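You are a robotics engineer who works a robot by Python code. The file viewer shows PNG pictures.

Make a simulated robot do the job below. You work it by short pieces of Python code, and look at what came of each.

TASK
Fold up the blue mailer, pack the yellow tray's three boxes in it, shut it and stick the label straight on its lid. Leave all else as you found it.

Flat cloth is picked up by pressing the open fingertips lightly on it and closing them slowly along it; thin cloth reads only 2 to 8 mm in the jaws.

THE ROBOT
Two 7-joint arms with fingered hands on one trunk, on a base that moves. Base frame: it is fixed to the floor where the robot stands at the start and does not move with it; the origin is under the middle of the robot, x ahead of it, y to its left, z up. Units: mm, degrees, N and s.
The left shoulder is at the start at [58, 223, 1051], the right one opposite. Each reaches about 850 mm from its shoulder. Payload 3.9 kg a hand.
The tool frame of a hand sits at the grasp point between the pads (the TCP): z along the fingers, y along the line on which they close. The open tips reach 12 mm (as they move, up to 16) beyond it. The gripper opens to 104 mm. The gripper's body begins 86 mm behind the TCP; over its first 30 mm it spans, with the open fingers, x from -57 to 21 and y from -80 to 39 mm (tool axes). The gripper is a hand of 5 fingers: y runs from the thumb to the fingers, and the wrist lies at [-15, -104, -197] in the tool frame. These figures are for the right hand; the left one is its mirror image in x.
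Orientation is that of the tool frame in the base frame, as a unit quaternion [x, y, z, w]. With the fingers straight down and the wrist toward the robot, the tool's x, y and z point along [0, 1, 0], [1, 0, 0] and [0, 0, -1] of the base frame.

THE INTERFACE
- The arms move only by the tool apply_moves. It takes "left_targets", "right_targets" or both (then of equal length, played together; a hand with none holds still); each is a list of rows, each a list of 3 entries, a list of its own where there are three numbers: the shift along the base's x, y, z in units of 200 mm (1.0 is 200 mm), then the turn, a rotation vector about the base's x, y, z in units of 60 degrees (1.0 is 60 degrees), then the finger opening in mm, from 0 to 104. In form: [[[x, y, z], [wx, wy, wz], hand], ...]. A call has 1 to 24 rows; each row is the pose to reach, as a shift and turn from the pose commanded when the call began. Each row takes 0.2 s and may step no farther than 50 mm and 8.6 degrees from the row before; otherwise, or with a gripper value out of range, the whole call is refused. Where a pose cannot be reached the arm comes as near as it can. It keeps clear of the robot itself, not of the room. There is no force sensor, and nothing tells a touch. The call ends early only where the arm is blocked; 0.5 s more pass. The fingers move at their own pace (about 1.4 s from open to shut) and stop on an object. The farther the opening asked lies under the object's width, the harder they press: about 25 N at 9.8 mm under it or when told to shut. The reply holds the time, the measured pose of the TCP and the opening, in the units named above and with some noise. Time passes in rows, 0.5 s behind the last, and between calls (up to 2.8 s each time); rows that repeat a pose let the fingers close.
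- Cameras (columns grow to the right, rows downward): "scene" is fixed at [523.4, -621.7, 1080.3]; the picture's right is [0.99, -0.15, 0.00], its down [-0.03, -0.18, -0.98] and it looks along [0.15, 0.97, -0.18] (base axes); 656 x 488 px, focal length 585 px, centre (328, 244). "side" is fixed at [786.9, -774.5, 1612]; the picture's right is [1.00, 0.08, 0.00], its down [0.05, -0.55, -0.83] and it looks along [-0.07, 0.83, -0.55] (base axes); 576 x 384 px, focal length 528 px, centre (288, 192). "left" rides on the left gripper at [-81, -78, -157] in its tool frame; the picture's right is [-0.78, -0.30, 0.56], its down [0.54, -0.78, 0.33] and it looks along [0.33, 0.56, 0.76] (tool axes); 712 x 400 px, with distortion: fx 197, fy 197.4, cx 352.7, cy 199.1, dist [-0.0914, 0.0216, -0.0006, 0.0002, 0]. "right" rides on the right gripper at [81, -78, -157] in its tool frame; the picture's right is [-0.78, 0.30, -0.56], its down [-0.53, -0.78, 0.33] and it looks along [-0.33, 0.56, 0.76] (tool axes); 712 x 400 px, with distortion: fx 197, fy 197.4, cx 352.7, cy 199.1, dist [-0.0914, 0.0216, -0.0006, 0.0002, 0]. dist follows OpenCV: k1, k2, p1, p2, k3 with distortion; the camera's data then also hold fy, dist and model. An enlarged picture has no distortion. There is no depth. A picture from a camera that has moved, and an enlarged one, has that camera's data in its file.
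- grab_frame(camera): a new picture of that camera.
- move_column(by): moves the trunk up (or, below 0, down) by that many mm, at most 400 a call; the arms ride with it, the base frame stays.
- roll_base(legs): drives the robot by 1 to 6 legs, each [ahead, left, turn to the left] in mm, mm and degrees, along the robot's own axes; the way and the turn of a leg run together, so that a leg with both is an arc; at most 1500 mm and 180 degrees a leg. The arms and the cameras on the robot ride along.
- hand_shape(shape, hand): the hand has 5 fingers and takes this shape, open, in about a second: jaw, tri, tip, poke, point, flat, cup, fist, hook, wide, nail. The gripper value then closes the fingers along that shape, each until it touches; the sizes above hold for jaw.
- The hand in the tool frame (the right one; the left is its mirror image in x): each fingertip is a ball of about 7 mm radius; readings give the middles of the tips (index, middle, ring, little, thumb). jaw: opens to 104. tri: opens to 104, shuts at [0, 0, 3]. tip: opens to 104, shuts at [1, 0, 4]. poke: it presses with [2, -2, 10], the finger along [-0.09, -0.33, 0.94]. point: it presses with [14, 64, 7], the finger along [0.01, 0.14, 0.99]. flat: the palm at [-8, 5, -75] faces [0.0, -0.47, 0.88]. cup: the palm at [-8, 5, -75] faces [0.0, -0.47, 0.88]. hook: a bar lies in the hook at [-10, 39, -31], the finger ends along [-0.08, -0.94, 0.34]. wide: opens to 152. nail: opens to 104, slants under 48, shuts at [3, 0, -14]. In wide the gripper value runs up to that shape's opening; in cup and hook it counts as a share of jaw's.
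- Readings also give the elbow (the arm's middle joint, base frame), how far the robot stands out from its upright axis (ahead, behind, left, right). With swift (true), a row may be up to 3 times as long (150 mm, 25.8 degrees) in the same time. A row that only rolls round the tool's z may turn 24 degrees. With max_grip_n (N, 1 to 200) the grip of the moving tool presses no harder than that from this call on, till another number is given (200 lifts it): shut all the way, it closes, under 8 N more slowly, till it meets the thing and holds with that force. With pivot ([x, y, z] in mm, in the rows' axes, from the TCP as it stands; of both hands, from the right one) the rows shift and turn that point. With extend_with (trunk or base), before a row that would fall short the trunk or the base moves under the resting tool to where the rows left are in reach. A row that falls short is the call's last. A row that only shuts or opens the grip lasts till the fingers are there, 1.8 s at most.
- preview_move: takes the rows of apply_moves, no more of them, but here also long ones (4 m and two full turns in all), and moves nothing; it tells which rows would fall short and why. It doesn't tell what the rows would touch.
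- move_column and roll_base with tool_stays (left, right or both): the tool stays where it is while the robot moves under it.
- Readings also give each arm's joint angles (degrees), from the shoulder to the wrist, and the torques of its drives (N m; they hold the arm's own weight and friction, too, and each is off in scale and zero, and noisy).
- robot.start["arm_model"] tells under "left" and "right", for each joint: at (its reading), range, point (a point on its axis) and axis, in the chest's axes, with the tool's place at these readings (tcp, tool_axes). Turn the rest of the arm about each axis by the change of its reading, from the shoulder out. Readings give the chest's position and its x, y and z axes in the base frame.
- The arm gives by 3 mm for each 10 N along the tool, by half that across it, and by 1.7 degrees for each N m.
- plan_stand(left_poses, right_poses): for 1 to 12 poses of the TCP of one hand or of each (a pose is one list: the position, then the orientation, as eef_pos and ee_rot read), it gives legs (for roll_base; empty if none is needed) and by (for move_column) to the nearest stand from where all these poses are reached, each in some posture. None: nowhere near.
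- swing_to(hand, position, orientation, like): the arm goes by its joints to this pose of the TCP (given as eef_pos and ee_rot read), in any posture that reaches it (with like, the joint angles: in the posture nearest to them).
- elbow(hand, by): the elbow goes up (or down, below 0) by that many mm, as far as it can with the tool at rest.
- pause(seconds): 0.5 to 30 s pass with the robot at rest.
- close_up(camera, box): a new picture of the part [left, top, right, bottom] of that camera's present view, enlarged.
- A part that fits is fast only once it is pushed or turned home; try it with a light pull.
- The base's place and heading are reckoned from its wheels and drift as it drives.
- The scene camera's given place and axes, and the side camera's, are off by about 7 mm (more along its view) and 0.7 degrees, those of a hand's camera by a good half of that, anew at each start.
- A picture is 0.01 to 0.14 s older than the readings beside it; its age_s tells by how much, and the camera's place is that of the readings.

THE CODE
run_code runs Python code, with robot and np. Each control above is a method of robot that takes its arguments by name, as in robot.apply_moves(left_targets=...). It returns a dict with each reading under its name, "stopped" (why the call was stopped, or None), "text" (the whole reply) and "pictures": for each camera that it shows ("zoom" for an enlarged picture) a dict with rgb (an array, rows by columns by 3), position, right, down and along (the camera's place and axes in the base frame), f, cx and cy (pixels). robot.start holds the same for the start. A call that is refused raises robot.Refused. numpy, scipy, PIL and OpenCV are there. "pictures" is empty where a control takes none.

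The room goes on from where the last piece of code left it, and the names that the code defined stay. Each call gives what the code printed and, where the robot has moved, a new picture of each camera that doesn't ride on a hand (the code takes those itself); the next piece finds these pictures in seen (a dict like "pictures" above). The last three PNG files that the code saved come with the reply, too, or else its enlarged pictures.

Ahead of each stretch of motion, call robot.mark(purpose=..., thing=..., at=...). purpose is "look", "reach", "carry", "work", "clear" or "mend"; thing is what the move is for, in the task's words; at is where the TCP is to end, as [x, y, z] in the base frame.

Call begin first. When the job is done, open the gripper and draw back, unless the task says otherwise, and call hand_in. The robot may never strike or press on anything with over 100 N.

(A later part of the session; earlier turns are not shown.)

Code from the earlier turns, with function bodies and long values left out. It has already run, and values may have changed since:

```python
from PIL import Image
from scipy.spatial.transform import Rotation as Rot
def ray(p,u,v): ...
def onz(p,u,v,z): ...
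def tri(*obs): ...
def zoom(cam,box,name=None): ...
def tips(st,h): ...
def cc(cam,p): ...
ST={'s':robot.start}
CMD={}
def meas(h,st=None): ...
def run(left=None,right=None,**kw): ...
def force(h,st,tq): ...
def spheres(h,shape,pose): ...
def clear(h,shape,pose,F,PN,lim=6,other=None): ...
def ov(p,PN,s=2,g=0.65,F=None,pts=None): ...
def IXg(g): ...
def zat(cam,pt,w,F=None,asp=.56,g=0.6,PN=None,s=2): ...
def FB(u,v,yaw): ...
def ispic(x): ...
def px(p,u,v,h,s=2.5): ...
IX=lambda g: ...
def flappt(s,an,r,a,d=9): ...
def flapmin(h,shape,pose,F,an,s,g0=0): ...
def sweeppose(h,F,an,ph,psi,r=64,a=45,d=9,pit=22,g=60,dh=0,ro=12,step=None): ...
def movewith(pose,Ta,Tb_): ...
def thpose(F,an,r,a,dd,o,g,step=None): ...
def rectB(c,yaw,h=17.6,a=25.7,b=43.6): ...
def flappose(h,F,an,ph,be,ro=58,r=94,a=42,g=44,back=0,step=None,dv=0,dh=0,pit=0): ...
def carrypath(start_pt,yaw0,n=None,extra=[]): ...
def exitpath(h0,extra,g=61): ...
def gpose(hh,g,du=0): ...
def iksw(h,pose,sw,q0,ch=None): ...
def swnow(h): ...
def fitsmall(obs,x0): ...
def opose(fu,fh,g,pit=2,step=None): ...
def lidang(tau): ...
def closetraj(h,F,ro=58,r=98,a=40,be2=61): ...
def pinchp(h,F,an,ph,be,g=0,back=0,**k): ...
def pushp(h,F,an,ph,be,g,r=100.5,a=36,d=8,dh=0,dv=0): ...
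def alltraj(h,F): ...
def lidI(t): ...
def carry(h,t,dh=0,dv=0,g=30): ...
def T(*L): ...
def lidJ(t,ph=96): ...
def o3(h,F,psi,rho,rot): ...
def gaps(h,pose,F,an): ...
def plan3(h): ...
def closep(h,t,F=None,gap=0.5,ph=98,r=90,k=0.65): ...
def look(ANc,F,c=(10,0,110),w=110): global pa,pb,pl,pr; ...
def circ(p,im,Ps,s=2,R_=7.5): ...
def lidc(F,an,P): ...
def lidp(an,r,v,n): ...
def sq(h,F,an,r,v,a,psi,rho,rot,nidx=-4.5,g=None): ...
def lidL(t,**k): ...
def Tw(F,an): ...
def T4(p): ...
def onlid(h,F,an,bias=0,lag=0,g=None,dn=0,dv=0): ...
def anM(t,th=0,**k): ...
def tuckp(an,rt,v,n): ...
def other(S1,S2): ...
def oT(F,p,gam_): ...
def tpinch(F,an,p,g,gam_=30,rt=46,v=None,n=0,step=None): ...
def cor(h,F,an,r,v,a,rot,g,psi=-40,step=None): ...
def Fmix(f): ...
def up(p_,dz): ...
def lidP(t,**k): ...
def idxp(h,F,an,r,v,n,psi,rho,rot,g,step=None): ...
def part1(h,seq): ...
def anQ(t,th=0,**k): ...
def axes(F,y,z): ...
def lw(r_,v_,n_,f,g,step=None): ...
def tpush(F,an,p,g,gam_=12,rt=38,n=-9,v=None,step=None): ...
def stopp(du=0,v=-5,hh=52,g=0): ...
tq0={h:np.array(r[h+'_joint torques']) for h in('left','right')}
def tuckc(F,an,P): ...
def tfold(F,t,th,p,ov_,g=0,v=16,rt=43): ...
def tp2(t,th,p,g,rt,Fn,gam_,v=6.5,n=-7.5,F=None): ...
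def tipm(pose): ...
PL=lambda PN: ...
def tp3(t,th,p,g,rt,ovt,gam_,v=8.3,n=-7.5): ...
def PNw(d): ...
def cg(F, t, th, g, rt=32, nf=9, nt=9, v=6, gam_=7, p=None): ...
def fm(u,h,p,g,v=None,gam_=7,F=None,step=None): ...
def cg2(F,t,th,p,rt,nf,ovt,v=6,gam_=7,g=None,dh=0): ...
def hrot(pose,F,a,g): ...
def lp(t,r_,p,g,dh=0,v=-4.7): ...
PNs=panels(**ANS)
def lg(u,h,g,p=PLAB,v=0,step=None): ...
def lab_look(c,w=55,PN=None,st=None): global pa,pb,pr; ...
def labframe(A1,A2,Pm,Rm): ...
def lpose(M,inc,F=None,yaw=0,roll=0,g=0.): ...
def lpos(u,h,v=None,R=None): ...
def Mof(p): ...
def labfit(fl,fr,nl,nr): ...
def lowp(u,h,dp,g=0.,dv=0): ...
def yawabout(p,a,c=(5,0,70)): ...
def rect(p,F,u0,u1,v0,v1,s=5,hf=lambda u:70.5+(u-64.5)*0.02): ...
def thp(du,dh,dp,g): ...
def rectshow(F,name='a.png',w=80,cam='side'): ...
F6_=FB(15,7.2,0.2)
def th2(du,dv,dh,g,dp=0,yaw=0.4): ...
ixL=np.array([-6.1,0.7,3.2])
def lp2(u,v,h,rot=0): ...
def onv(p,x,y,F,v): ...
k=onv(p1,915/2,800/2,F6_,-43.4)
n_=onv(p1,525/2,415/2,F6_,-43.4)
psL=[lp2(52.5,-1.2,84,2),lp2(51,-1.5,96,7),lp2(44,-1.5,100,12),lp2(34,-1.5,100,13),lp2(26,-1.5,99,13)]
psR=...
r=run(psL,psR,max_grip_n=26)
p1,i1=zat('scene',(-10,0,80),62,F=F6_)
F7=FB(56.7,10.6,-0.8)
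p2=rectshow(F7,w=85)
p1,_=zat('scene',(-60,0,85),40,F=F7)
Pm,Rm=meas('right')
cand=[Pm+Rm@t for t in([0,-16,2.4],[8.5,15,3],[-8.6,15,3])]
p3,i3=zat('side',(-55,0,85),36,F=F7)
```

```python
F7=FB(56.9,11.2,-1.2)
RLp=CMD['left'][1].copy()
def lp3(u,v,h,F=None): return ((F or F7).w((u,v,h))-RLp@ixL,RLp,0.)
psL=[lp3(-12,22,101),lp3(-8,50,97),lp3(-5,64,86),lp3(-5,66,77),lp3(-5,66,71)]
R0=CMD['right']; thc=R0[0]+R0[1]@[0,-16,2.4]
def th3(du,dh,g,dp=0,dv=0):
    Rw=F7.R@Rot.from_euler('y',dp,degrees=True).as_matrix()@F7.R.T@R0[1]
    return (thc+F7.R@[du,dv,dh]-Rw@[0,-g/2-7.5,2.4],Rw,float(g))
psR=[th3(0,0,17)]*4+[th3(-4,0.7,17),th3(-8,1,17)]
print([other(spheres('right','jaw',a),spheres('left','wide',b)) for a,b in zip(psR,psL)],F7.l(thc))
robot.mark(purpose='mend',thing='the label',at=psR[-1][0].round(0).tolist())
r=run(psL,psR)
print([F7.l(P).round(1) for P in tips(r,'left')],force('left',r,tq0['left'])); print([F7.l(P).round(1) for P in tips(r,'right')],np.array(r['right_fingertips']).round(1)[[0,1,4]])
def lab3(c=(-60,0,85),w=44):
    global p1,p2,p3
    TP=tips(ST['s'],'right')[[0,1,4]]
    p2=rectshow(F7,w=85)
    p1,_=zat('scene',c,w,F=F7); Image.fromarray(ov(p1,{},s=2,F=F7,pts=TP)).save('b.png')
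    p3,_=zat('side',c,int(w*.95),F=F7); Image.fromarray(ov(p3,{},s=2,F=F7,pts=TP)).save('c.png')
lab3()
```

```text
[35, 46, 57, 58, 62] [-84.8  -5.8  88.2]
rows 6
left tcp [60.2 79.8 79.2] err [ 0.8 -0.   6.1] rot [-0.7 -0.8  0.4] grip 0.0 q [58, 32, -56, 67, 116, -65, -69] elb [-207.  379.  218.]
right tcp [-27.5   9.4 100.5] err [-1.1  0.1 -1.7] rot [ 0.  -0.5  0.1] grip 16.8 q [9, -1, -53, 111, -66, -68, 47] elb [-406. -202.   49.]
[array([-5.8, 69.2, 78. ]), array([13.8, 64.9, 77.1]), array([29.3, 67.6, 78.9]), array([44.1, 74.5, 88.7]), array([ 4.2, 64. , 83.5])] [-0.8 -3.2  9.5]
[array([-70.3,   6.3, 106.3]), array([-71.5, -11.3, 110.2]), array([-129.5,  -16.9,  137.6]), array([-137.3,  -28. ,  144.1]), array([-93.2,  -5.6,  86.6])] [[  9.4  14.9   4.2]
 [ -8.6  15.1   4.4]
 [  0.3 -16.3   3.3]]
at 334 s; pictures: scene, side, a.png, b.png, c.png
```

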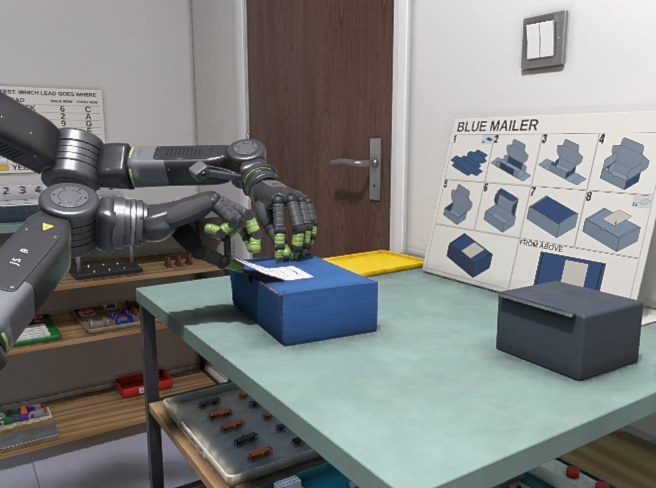

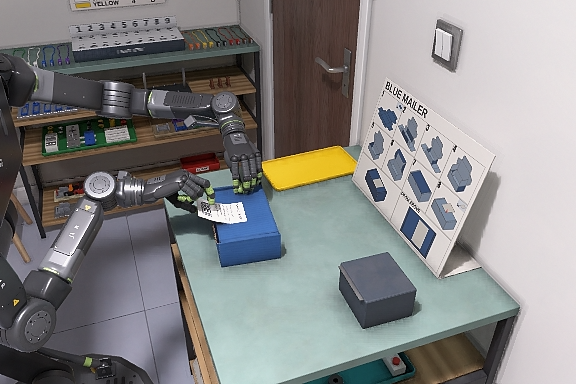

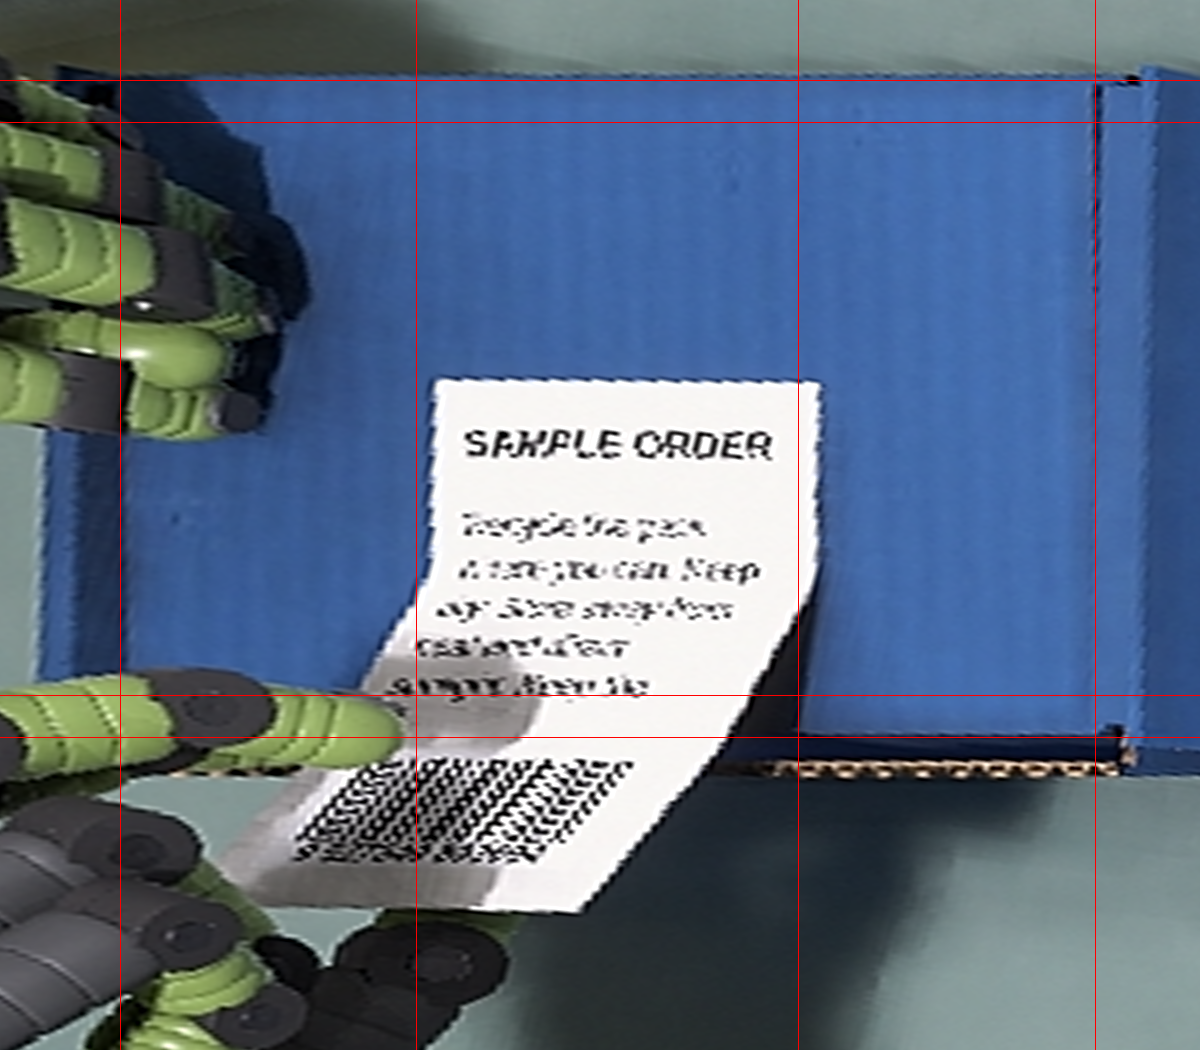

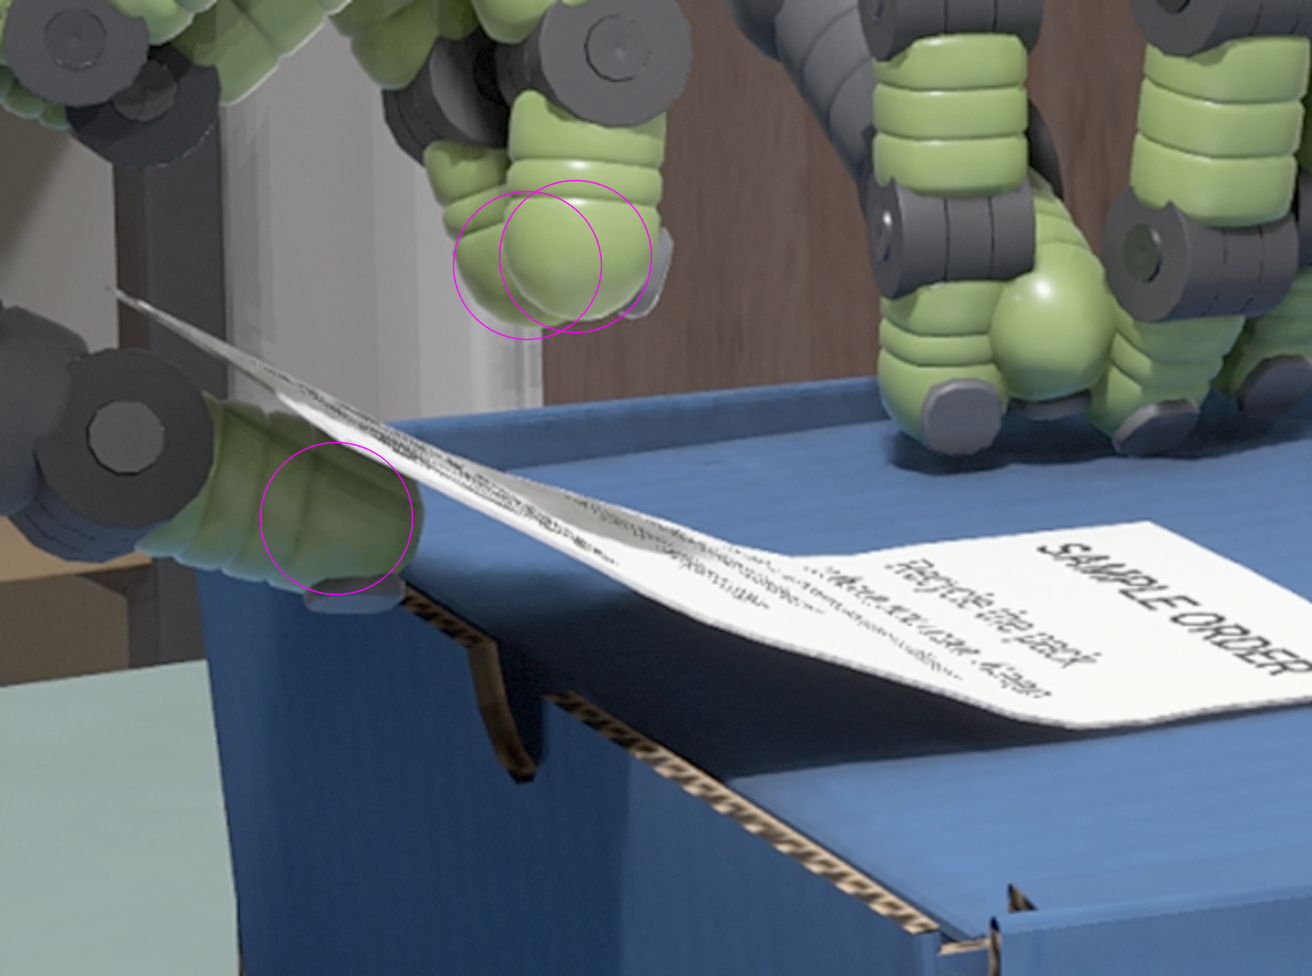

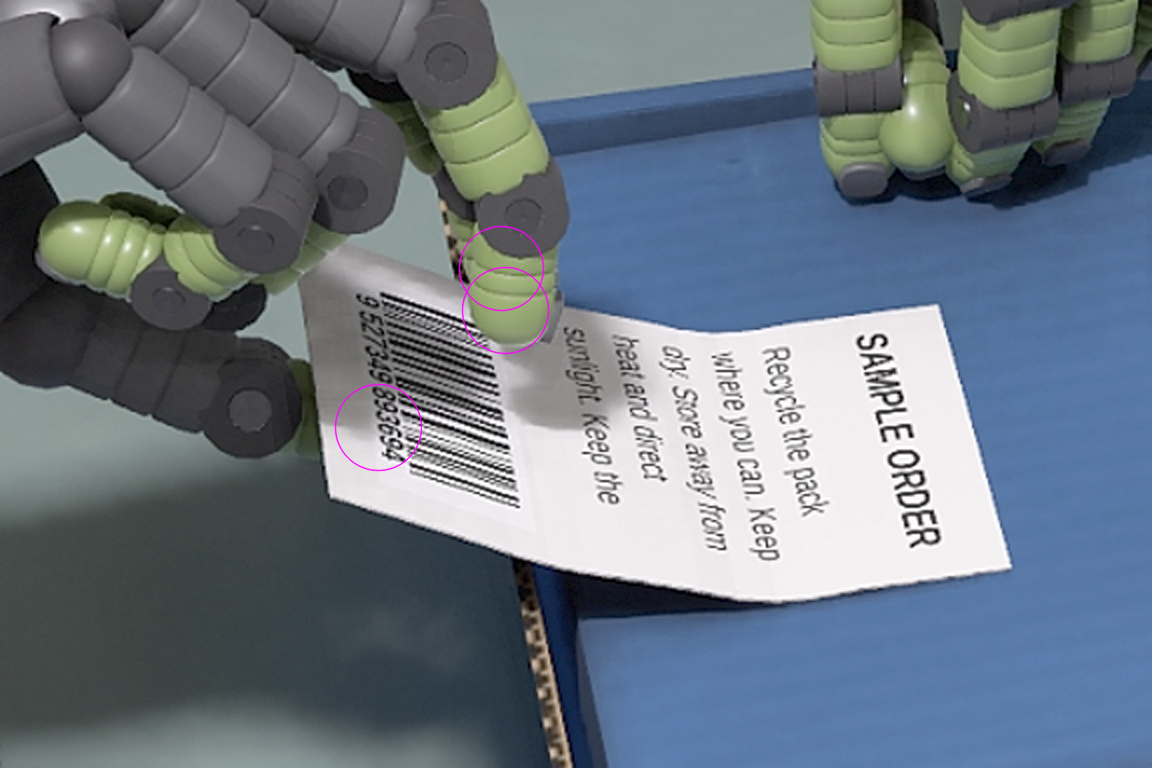

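```python
psR=[th3(-7.3,0.7,17,-7),th3(-6.6,0.3,13,-14),th3(-6,0,7,-20),th3(-6,0.5,0,-20),th3(-6,0.5,0,-20)]
print([clear('right','jaw',p,F7,PNs,lim=8) for p in psR])
robot.mark(purpose='mend',thing='the label',at=psR[-1][0].round(0).tolist())
r=run(None,psR,max_grip_n=8)
print([F7.l(P).round(1) for P in tips(r,'right')],np.array(r['right_fingertips']).round(1)[[0,1,4]])
lab3()
```

```text
[[], [], [], [], []]
rows 5
right tcp [-34.1   6.8  94.6] err [-1.1 -1.7 -1.8] rot [-0.2 -0.3 -0.1] grip 0.0 q [9, 5, -61, 100, -92, -67, 74] elb [-406. -233.   45.]
[array([-82.8,   2.3,  96.7]), array([-85.4, -16. ,  99.3]), array([-145.9,  -19.4,  114.3]), array([-155.5,  -30.4,  117.7]), array([-90.3,  -7.5,  86.2])] [[ 9.2  6.1  4.6]
 [-9.5  5.5  5.2]
 [ 0.4 -7.5  3.9]]
at 336 s; pictures: scene, side, a.png, b.png, c.png
```

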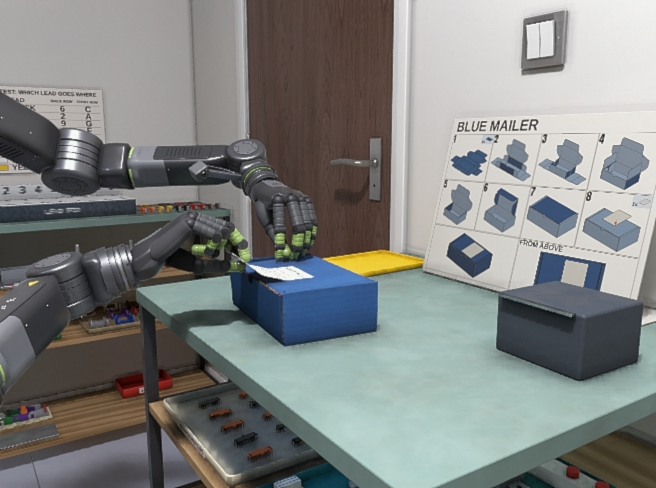

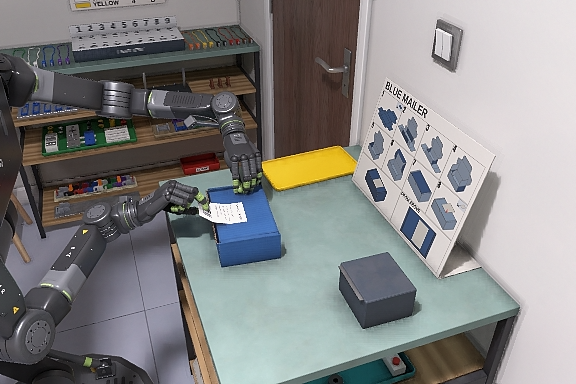

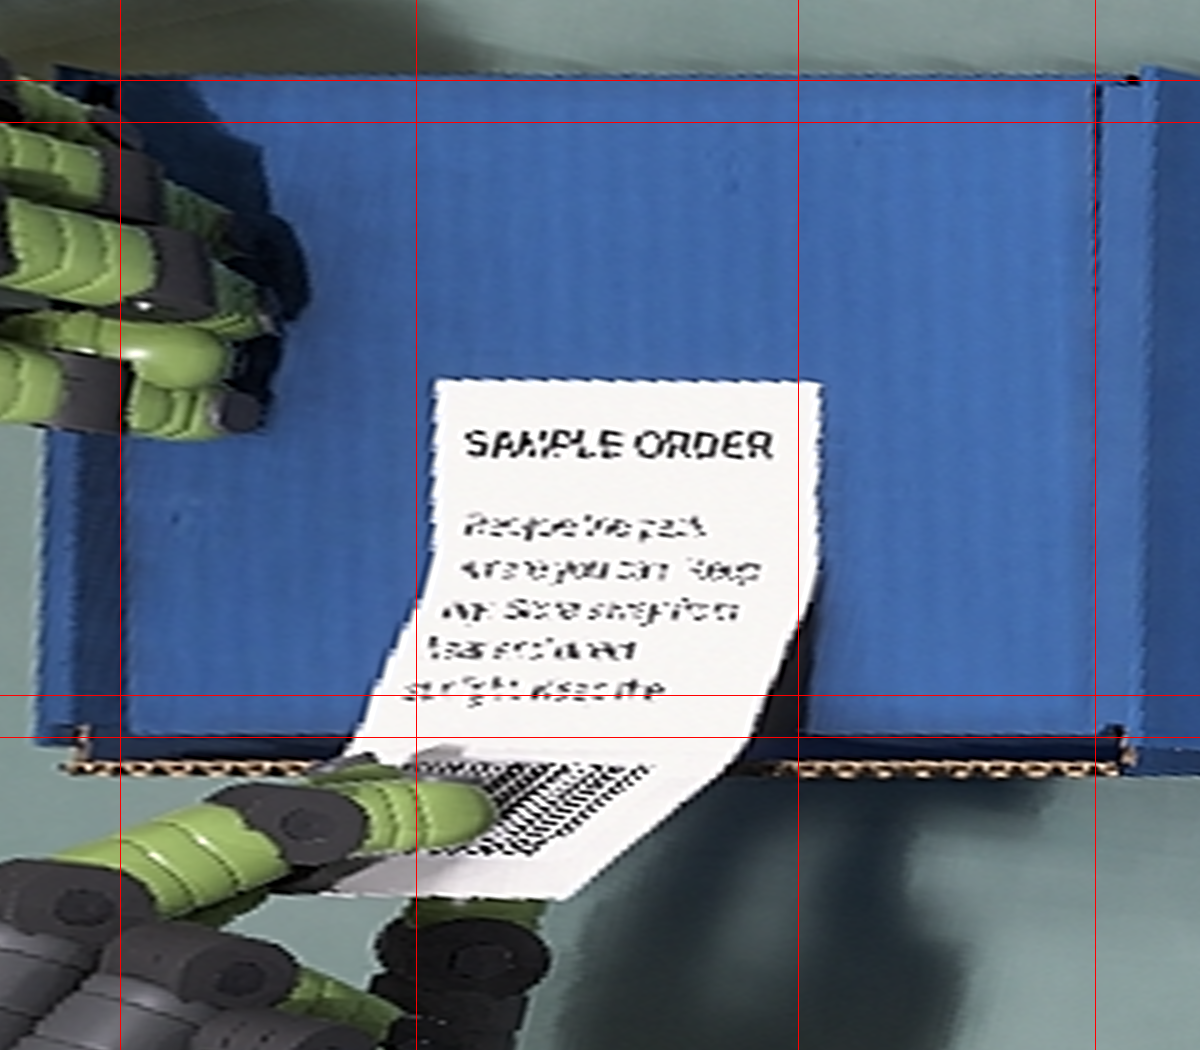

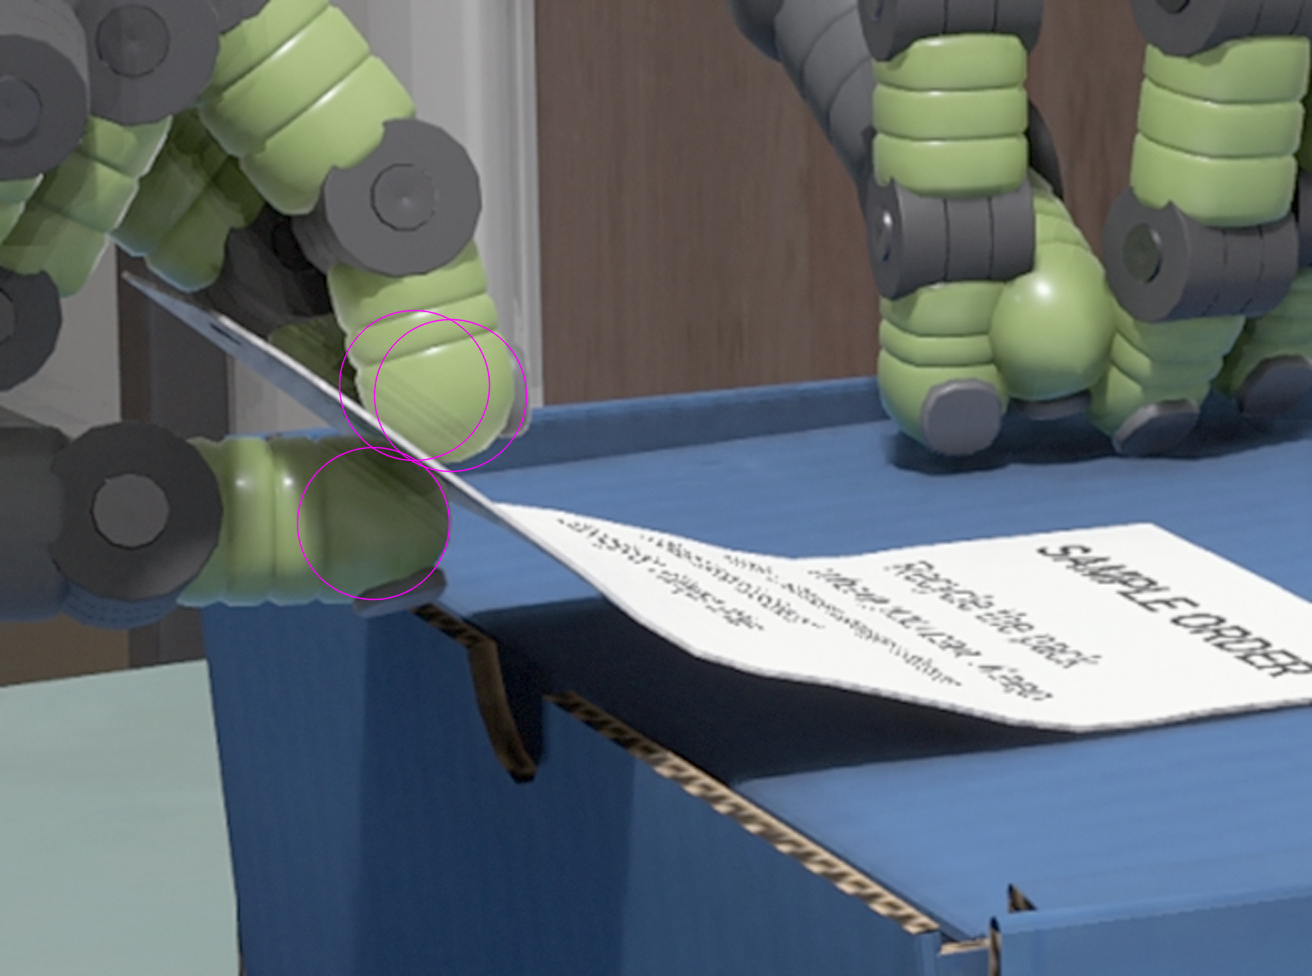

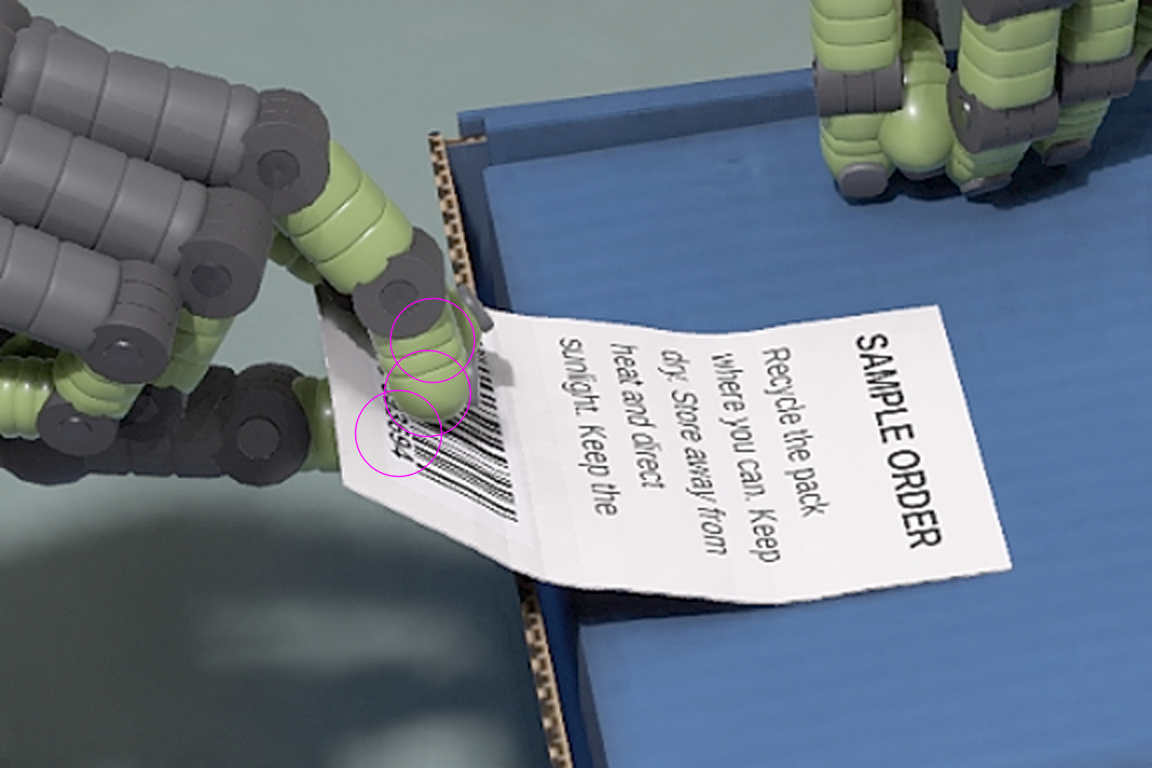

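```python
R0=CMD['right']
def sh(du,dh,dp=0,dv=0,g=0.): return (R0[0]+F7.R@[du,dv,dh],F7.R@Rot.from_euler('y',dp,degrees=True).as_matrix()@F7.R.T@R0[1],g)
psR=[sh(5.4,12.3),sh(14.7,21.8),sh(22.5,27),sh(22,31.5),sh(21,36)]
print([other(spheres('right','jaw',a),spheres('left','wide',CMD['left']+(0,))) for a in psR])
robot.mark(purpose='mend',thing='the label',at=psR[-1][0].round(0).tolist())
r=run(None,psR,max_grip_n=8)
print([F7.l(P).round(1) for P in tips(r,'right')],np.array(r['right_fingertips']).round(1)[[0,1,4]],force('left',r,tq0['left']))
lab3(c=(-40,0,95),w=52)
```

```text
[75, 68, 62, 63, 65]
rows 5
right tcp [-12.5   5.4 130.2] err [-0.5 -2.7 -2.2] rot [-0.3 -0.3 -0.1] grip 0.0 q [12, 3, -58, 104, -87, -65, 68] elb [-387. -223.   49.]
[array([-61.9,   0.4, 131.6]), array([-66.7, -16.6, 134. ]), array([-133.9,  -18.4,  154.1]), array([-139.8,  -28.7,  159.7]), array([-70.2,  -8.4, 123.4])] [[ 8.3  5.1  4.5]
 [-9.4  3.5  2.9]
 [-0.1 -6.7  2. ]] [-0.7 -2.9  9.3]
at 337 s; pictures: scene, side, a.png, b.png, c.png
```

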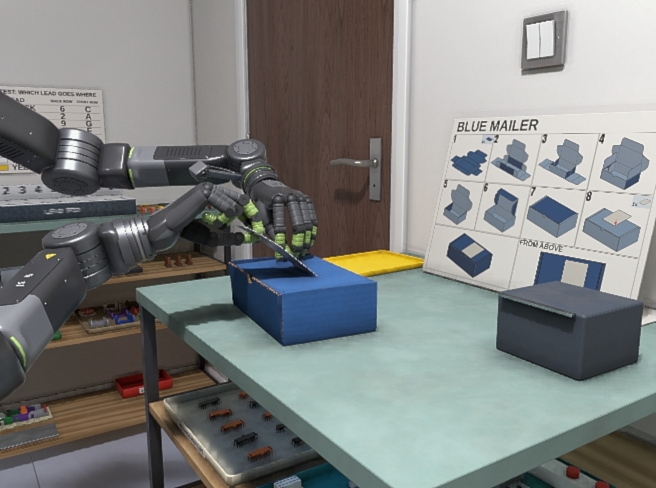

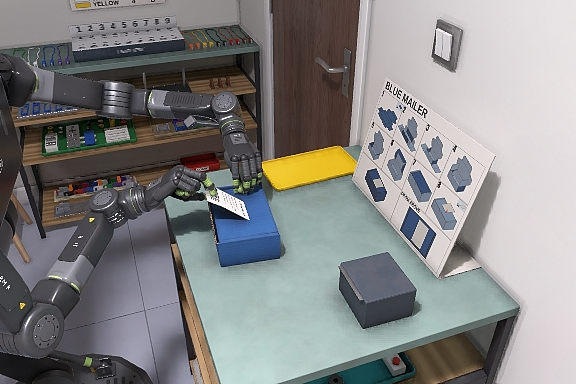

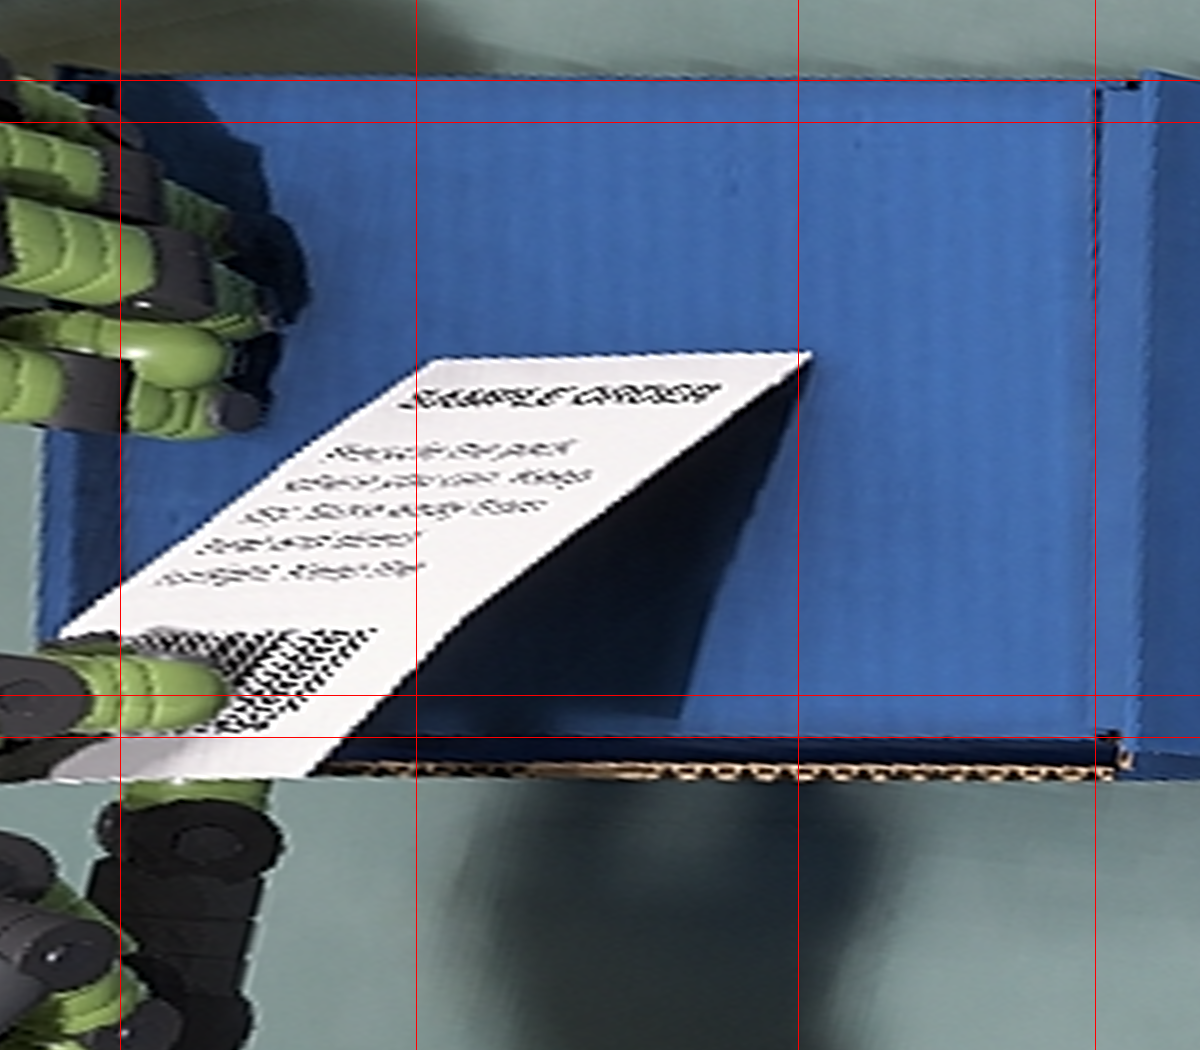

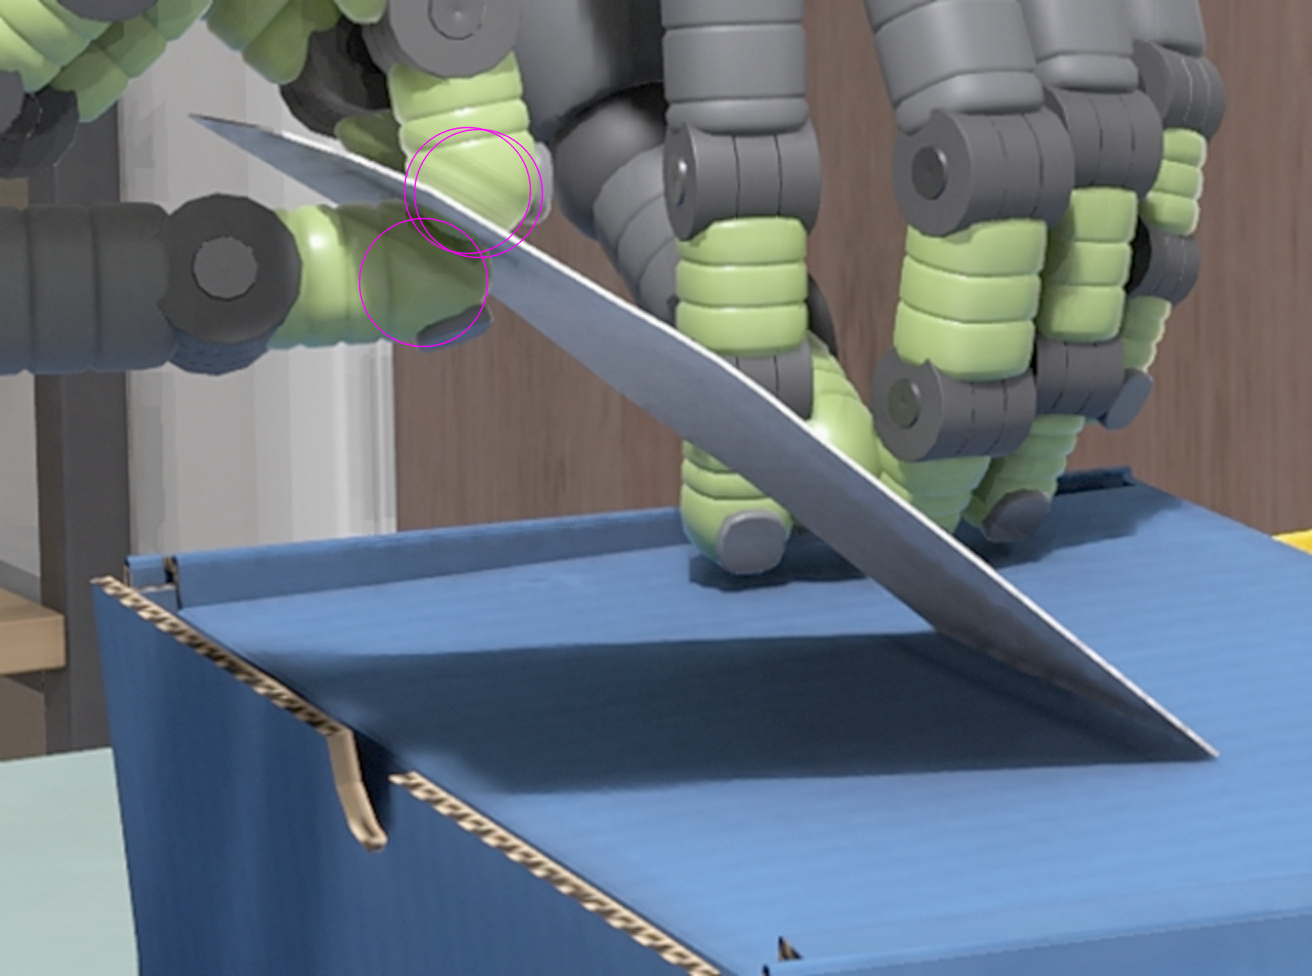

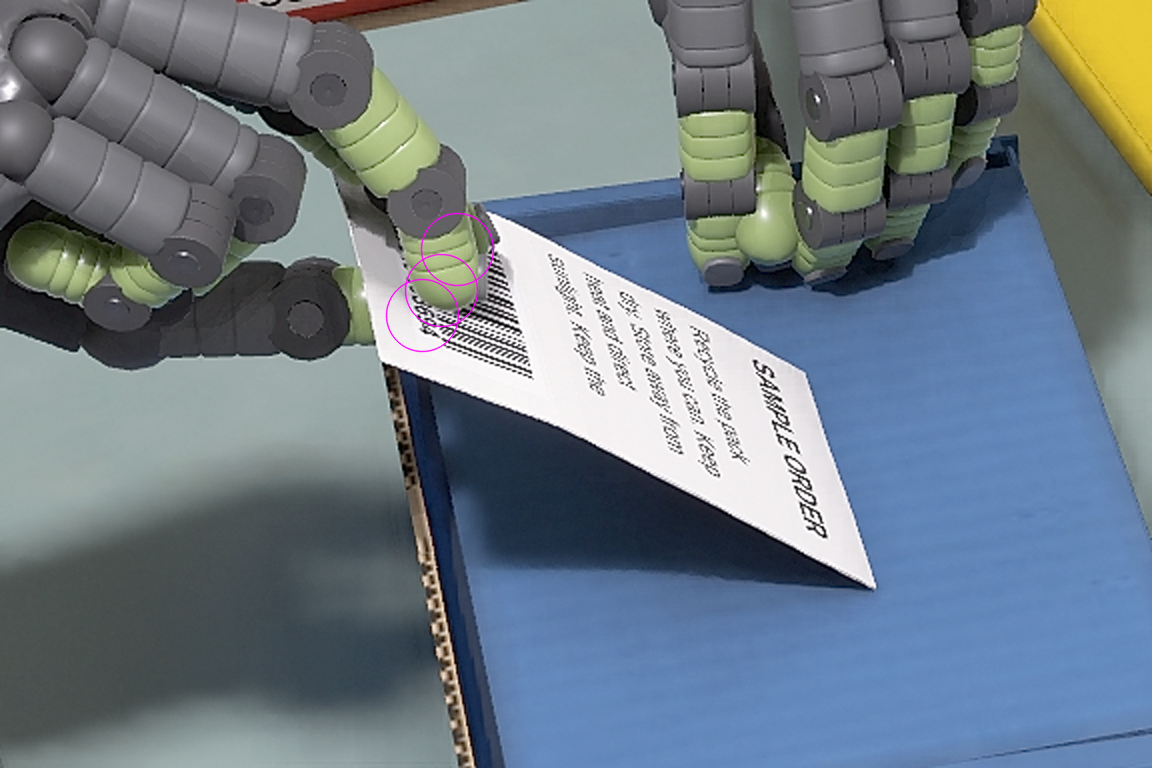

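```python
F7=FB(56.7,11.3,-1.45)
pr=cc('right',zoom('right',[190,140,450,286])); Image.fromarray(ov(pr,{},s=2,F=F7)).save('a.png')
pl=cc('left',zoom('left',[400,20,712,196])); Image.fromarray(ov(pl,{},s=2,F=F7)).save('b.png')
K={'fr':tri((p3,875/2,588/2),(p1,1218/2,756/2)),'fl':tri((p3,806/2,372/2),(p1,940/2,632/2)),'nr':tri((p3,383/2,362/2),(p1,415/2,178/2))}
for k,v in K.items(): print(k,F7.l(v[0]).round(1),v[1])
print(F7.l(onz(p3,875/2,588/2,820+69.8)),F7.l(onz(p3,806/2,372/2,820+69.8)))
```

```text
fr [  9.8 -42.3  69.1] [0.2, 0.2]
fl [ 8.7 34.3 68.2] [0.3, 0.3]
nr [-81.4 -45.2 139.9] [1.6, 1.6]
[  9.8 -43.4  69.8] [ 8.6 31.7 69.8]
at 337 s; pictures: a.png, b.png
```

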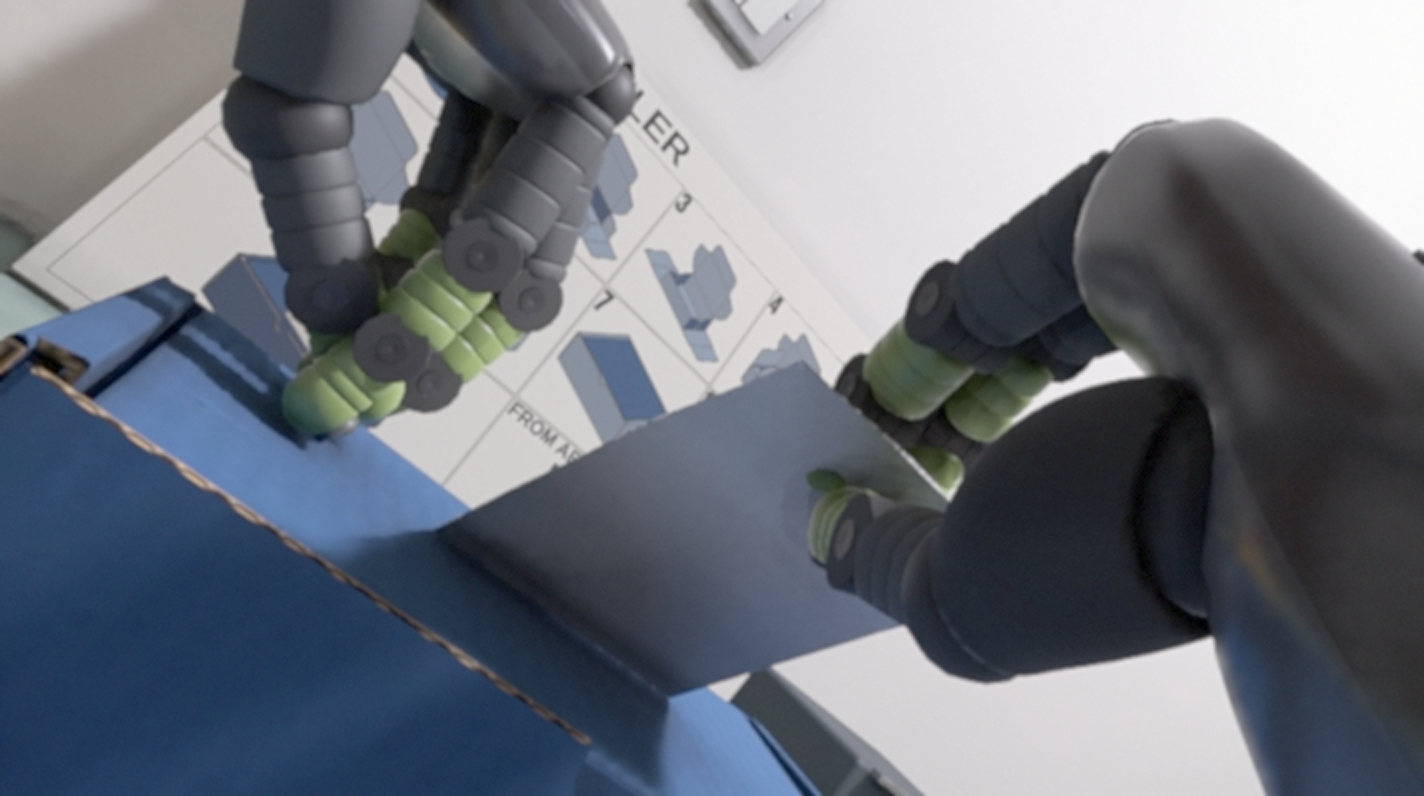

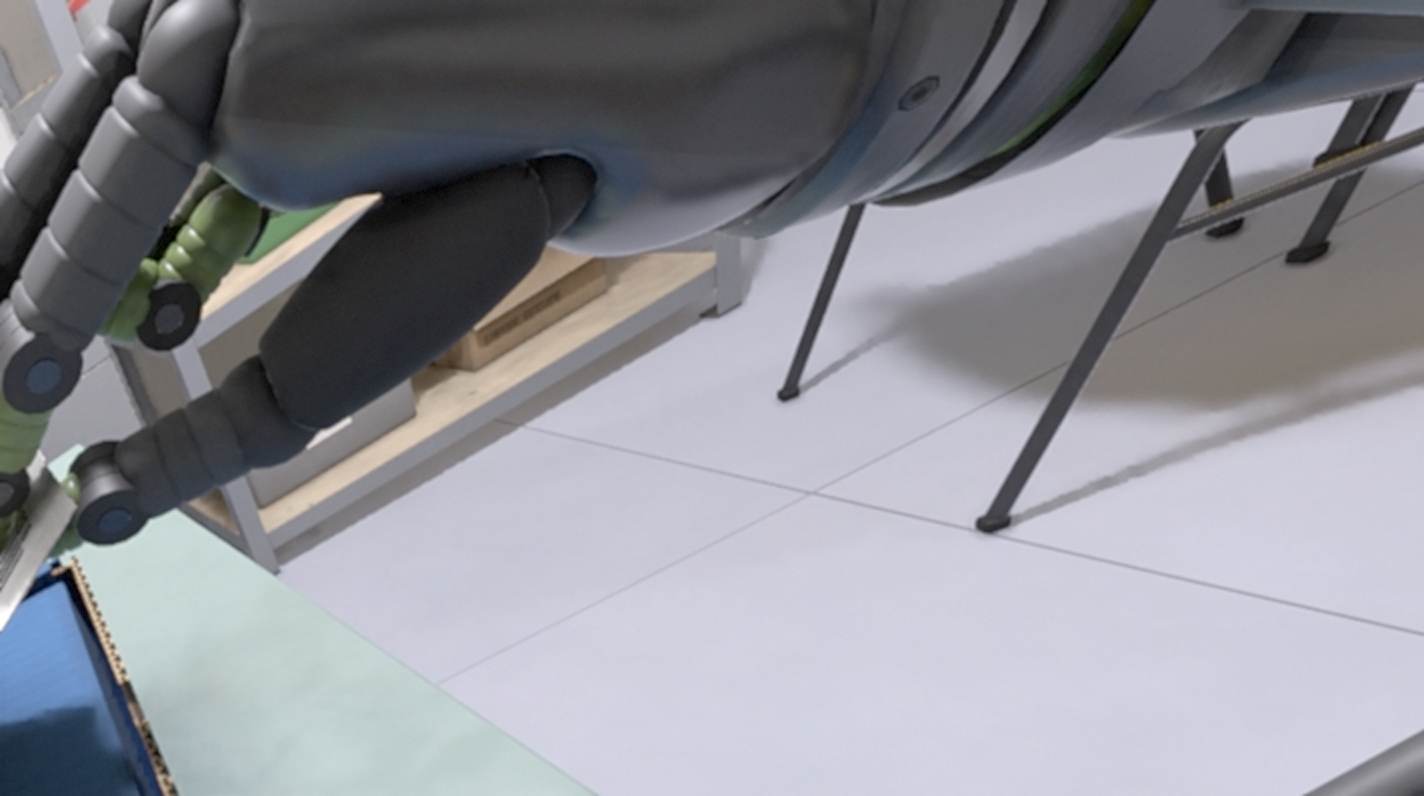

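```python
nl=tri((p1,190/2,115/2),(pr,805/2,365/2)); print(F7.l(nl[0]),nl[1])
R0=CMD['right']; t0=F7.l(R0[0]); print(t0)
def lq(u,v,h,dp,yaw,g=0.): return (F7.w((u,v,h)),Rot.from_euler('z',yaw,degrees=True).as_matrix()@F7.R@Rot.from_euler('y',dp,degrees=True).as_matrix()@F7.R.T@R0[1],g)
psR=[lq(-64,t0[1]+1,135,-6,-0.4),lq(-51,t0[1]+2.5,131,-12,-0.9),lq(-38,t0[1]+4,125,-16,-1.2),lq(-31.5,t0[1]+4.5,121,-16,-1.2)]
print([clear('right','jaw',p,F7,PNs,lim=8) for p in psR],[other(spheres('right','jaw',a),spheres('left','wide',CMD['left']+(0,))) for a in psR])
robot.mark(purpose='mend',thing='the label',at=psR[-1][0].round(0).tolist())
r=run(None,psR,max_grip_n=8)
TG=np.array([(-58.7,36.9,68),(-58.7,-39.5,68),(55.8,-39.5,70.5),(55.8,36.9,70.5)])
p3,i3=zat('side',(5,0,90),52,F=F7,PN={'t':TG}); Image.fromarray(i3).save('a.png')
p1,i1=zat('scene',(5,0,90),66,F=F7,PN={'t':TG}); Image.fromarray(i1).save('b.png')
pr=cc('right',zoom('right',[190,140,450,286])); Image.fromarray(ov(pr,{'t':TG},s=2,F=F7)).save('c.png')
```

```text
[-83.5  30.6 136.3] [1.1, 1.1]
[-68.6  -4.9 132.4]
[[], [], [], []] [62, 51, 41, 37]
rows 4
right tcp [ 24.8  10.  120.6] err [-0.4 -1.7 -0.4] rot [-0.2 -0.5  0.1] grip 0.0 q [20, 3, -61, 83, -104, -71, 93] elb [-341. -223.   60.]
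at 339 s; pictures: scene, side, a.png, b.png, c.png
```

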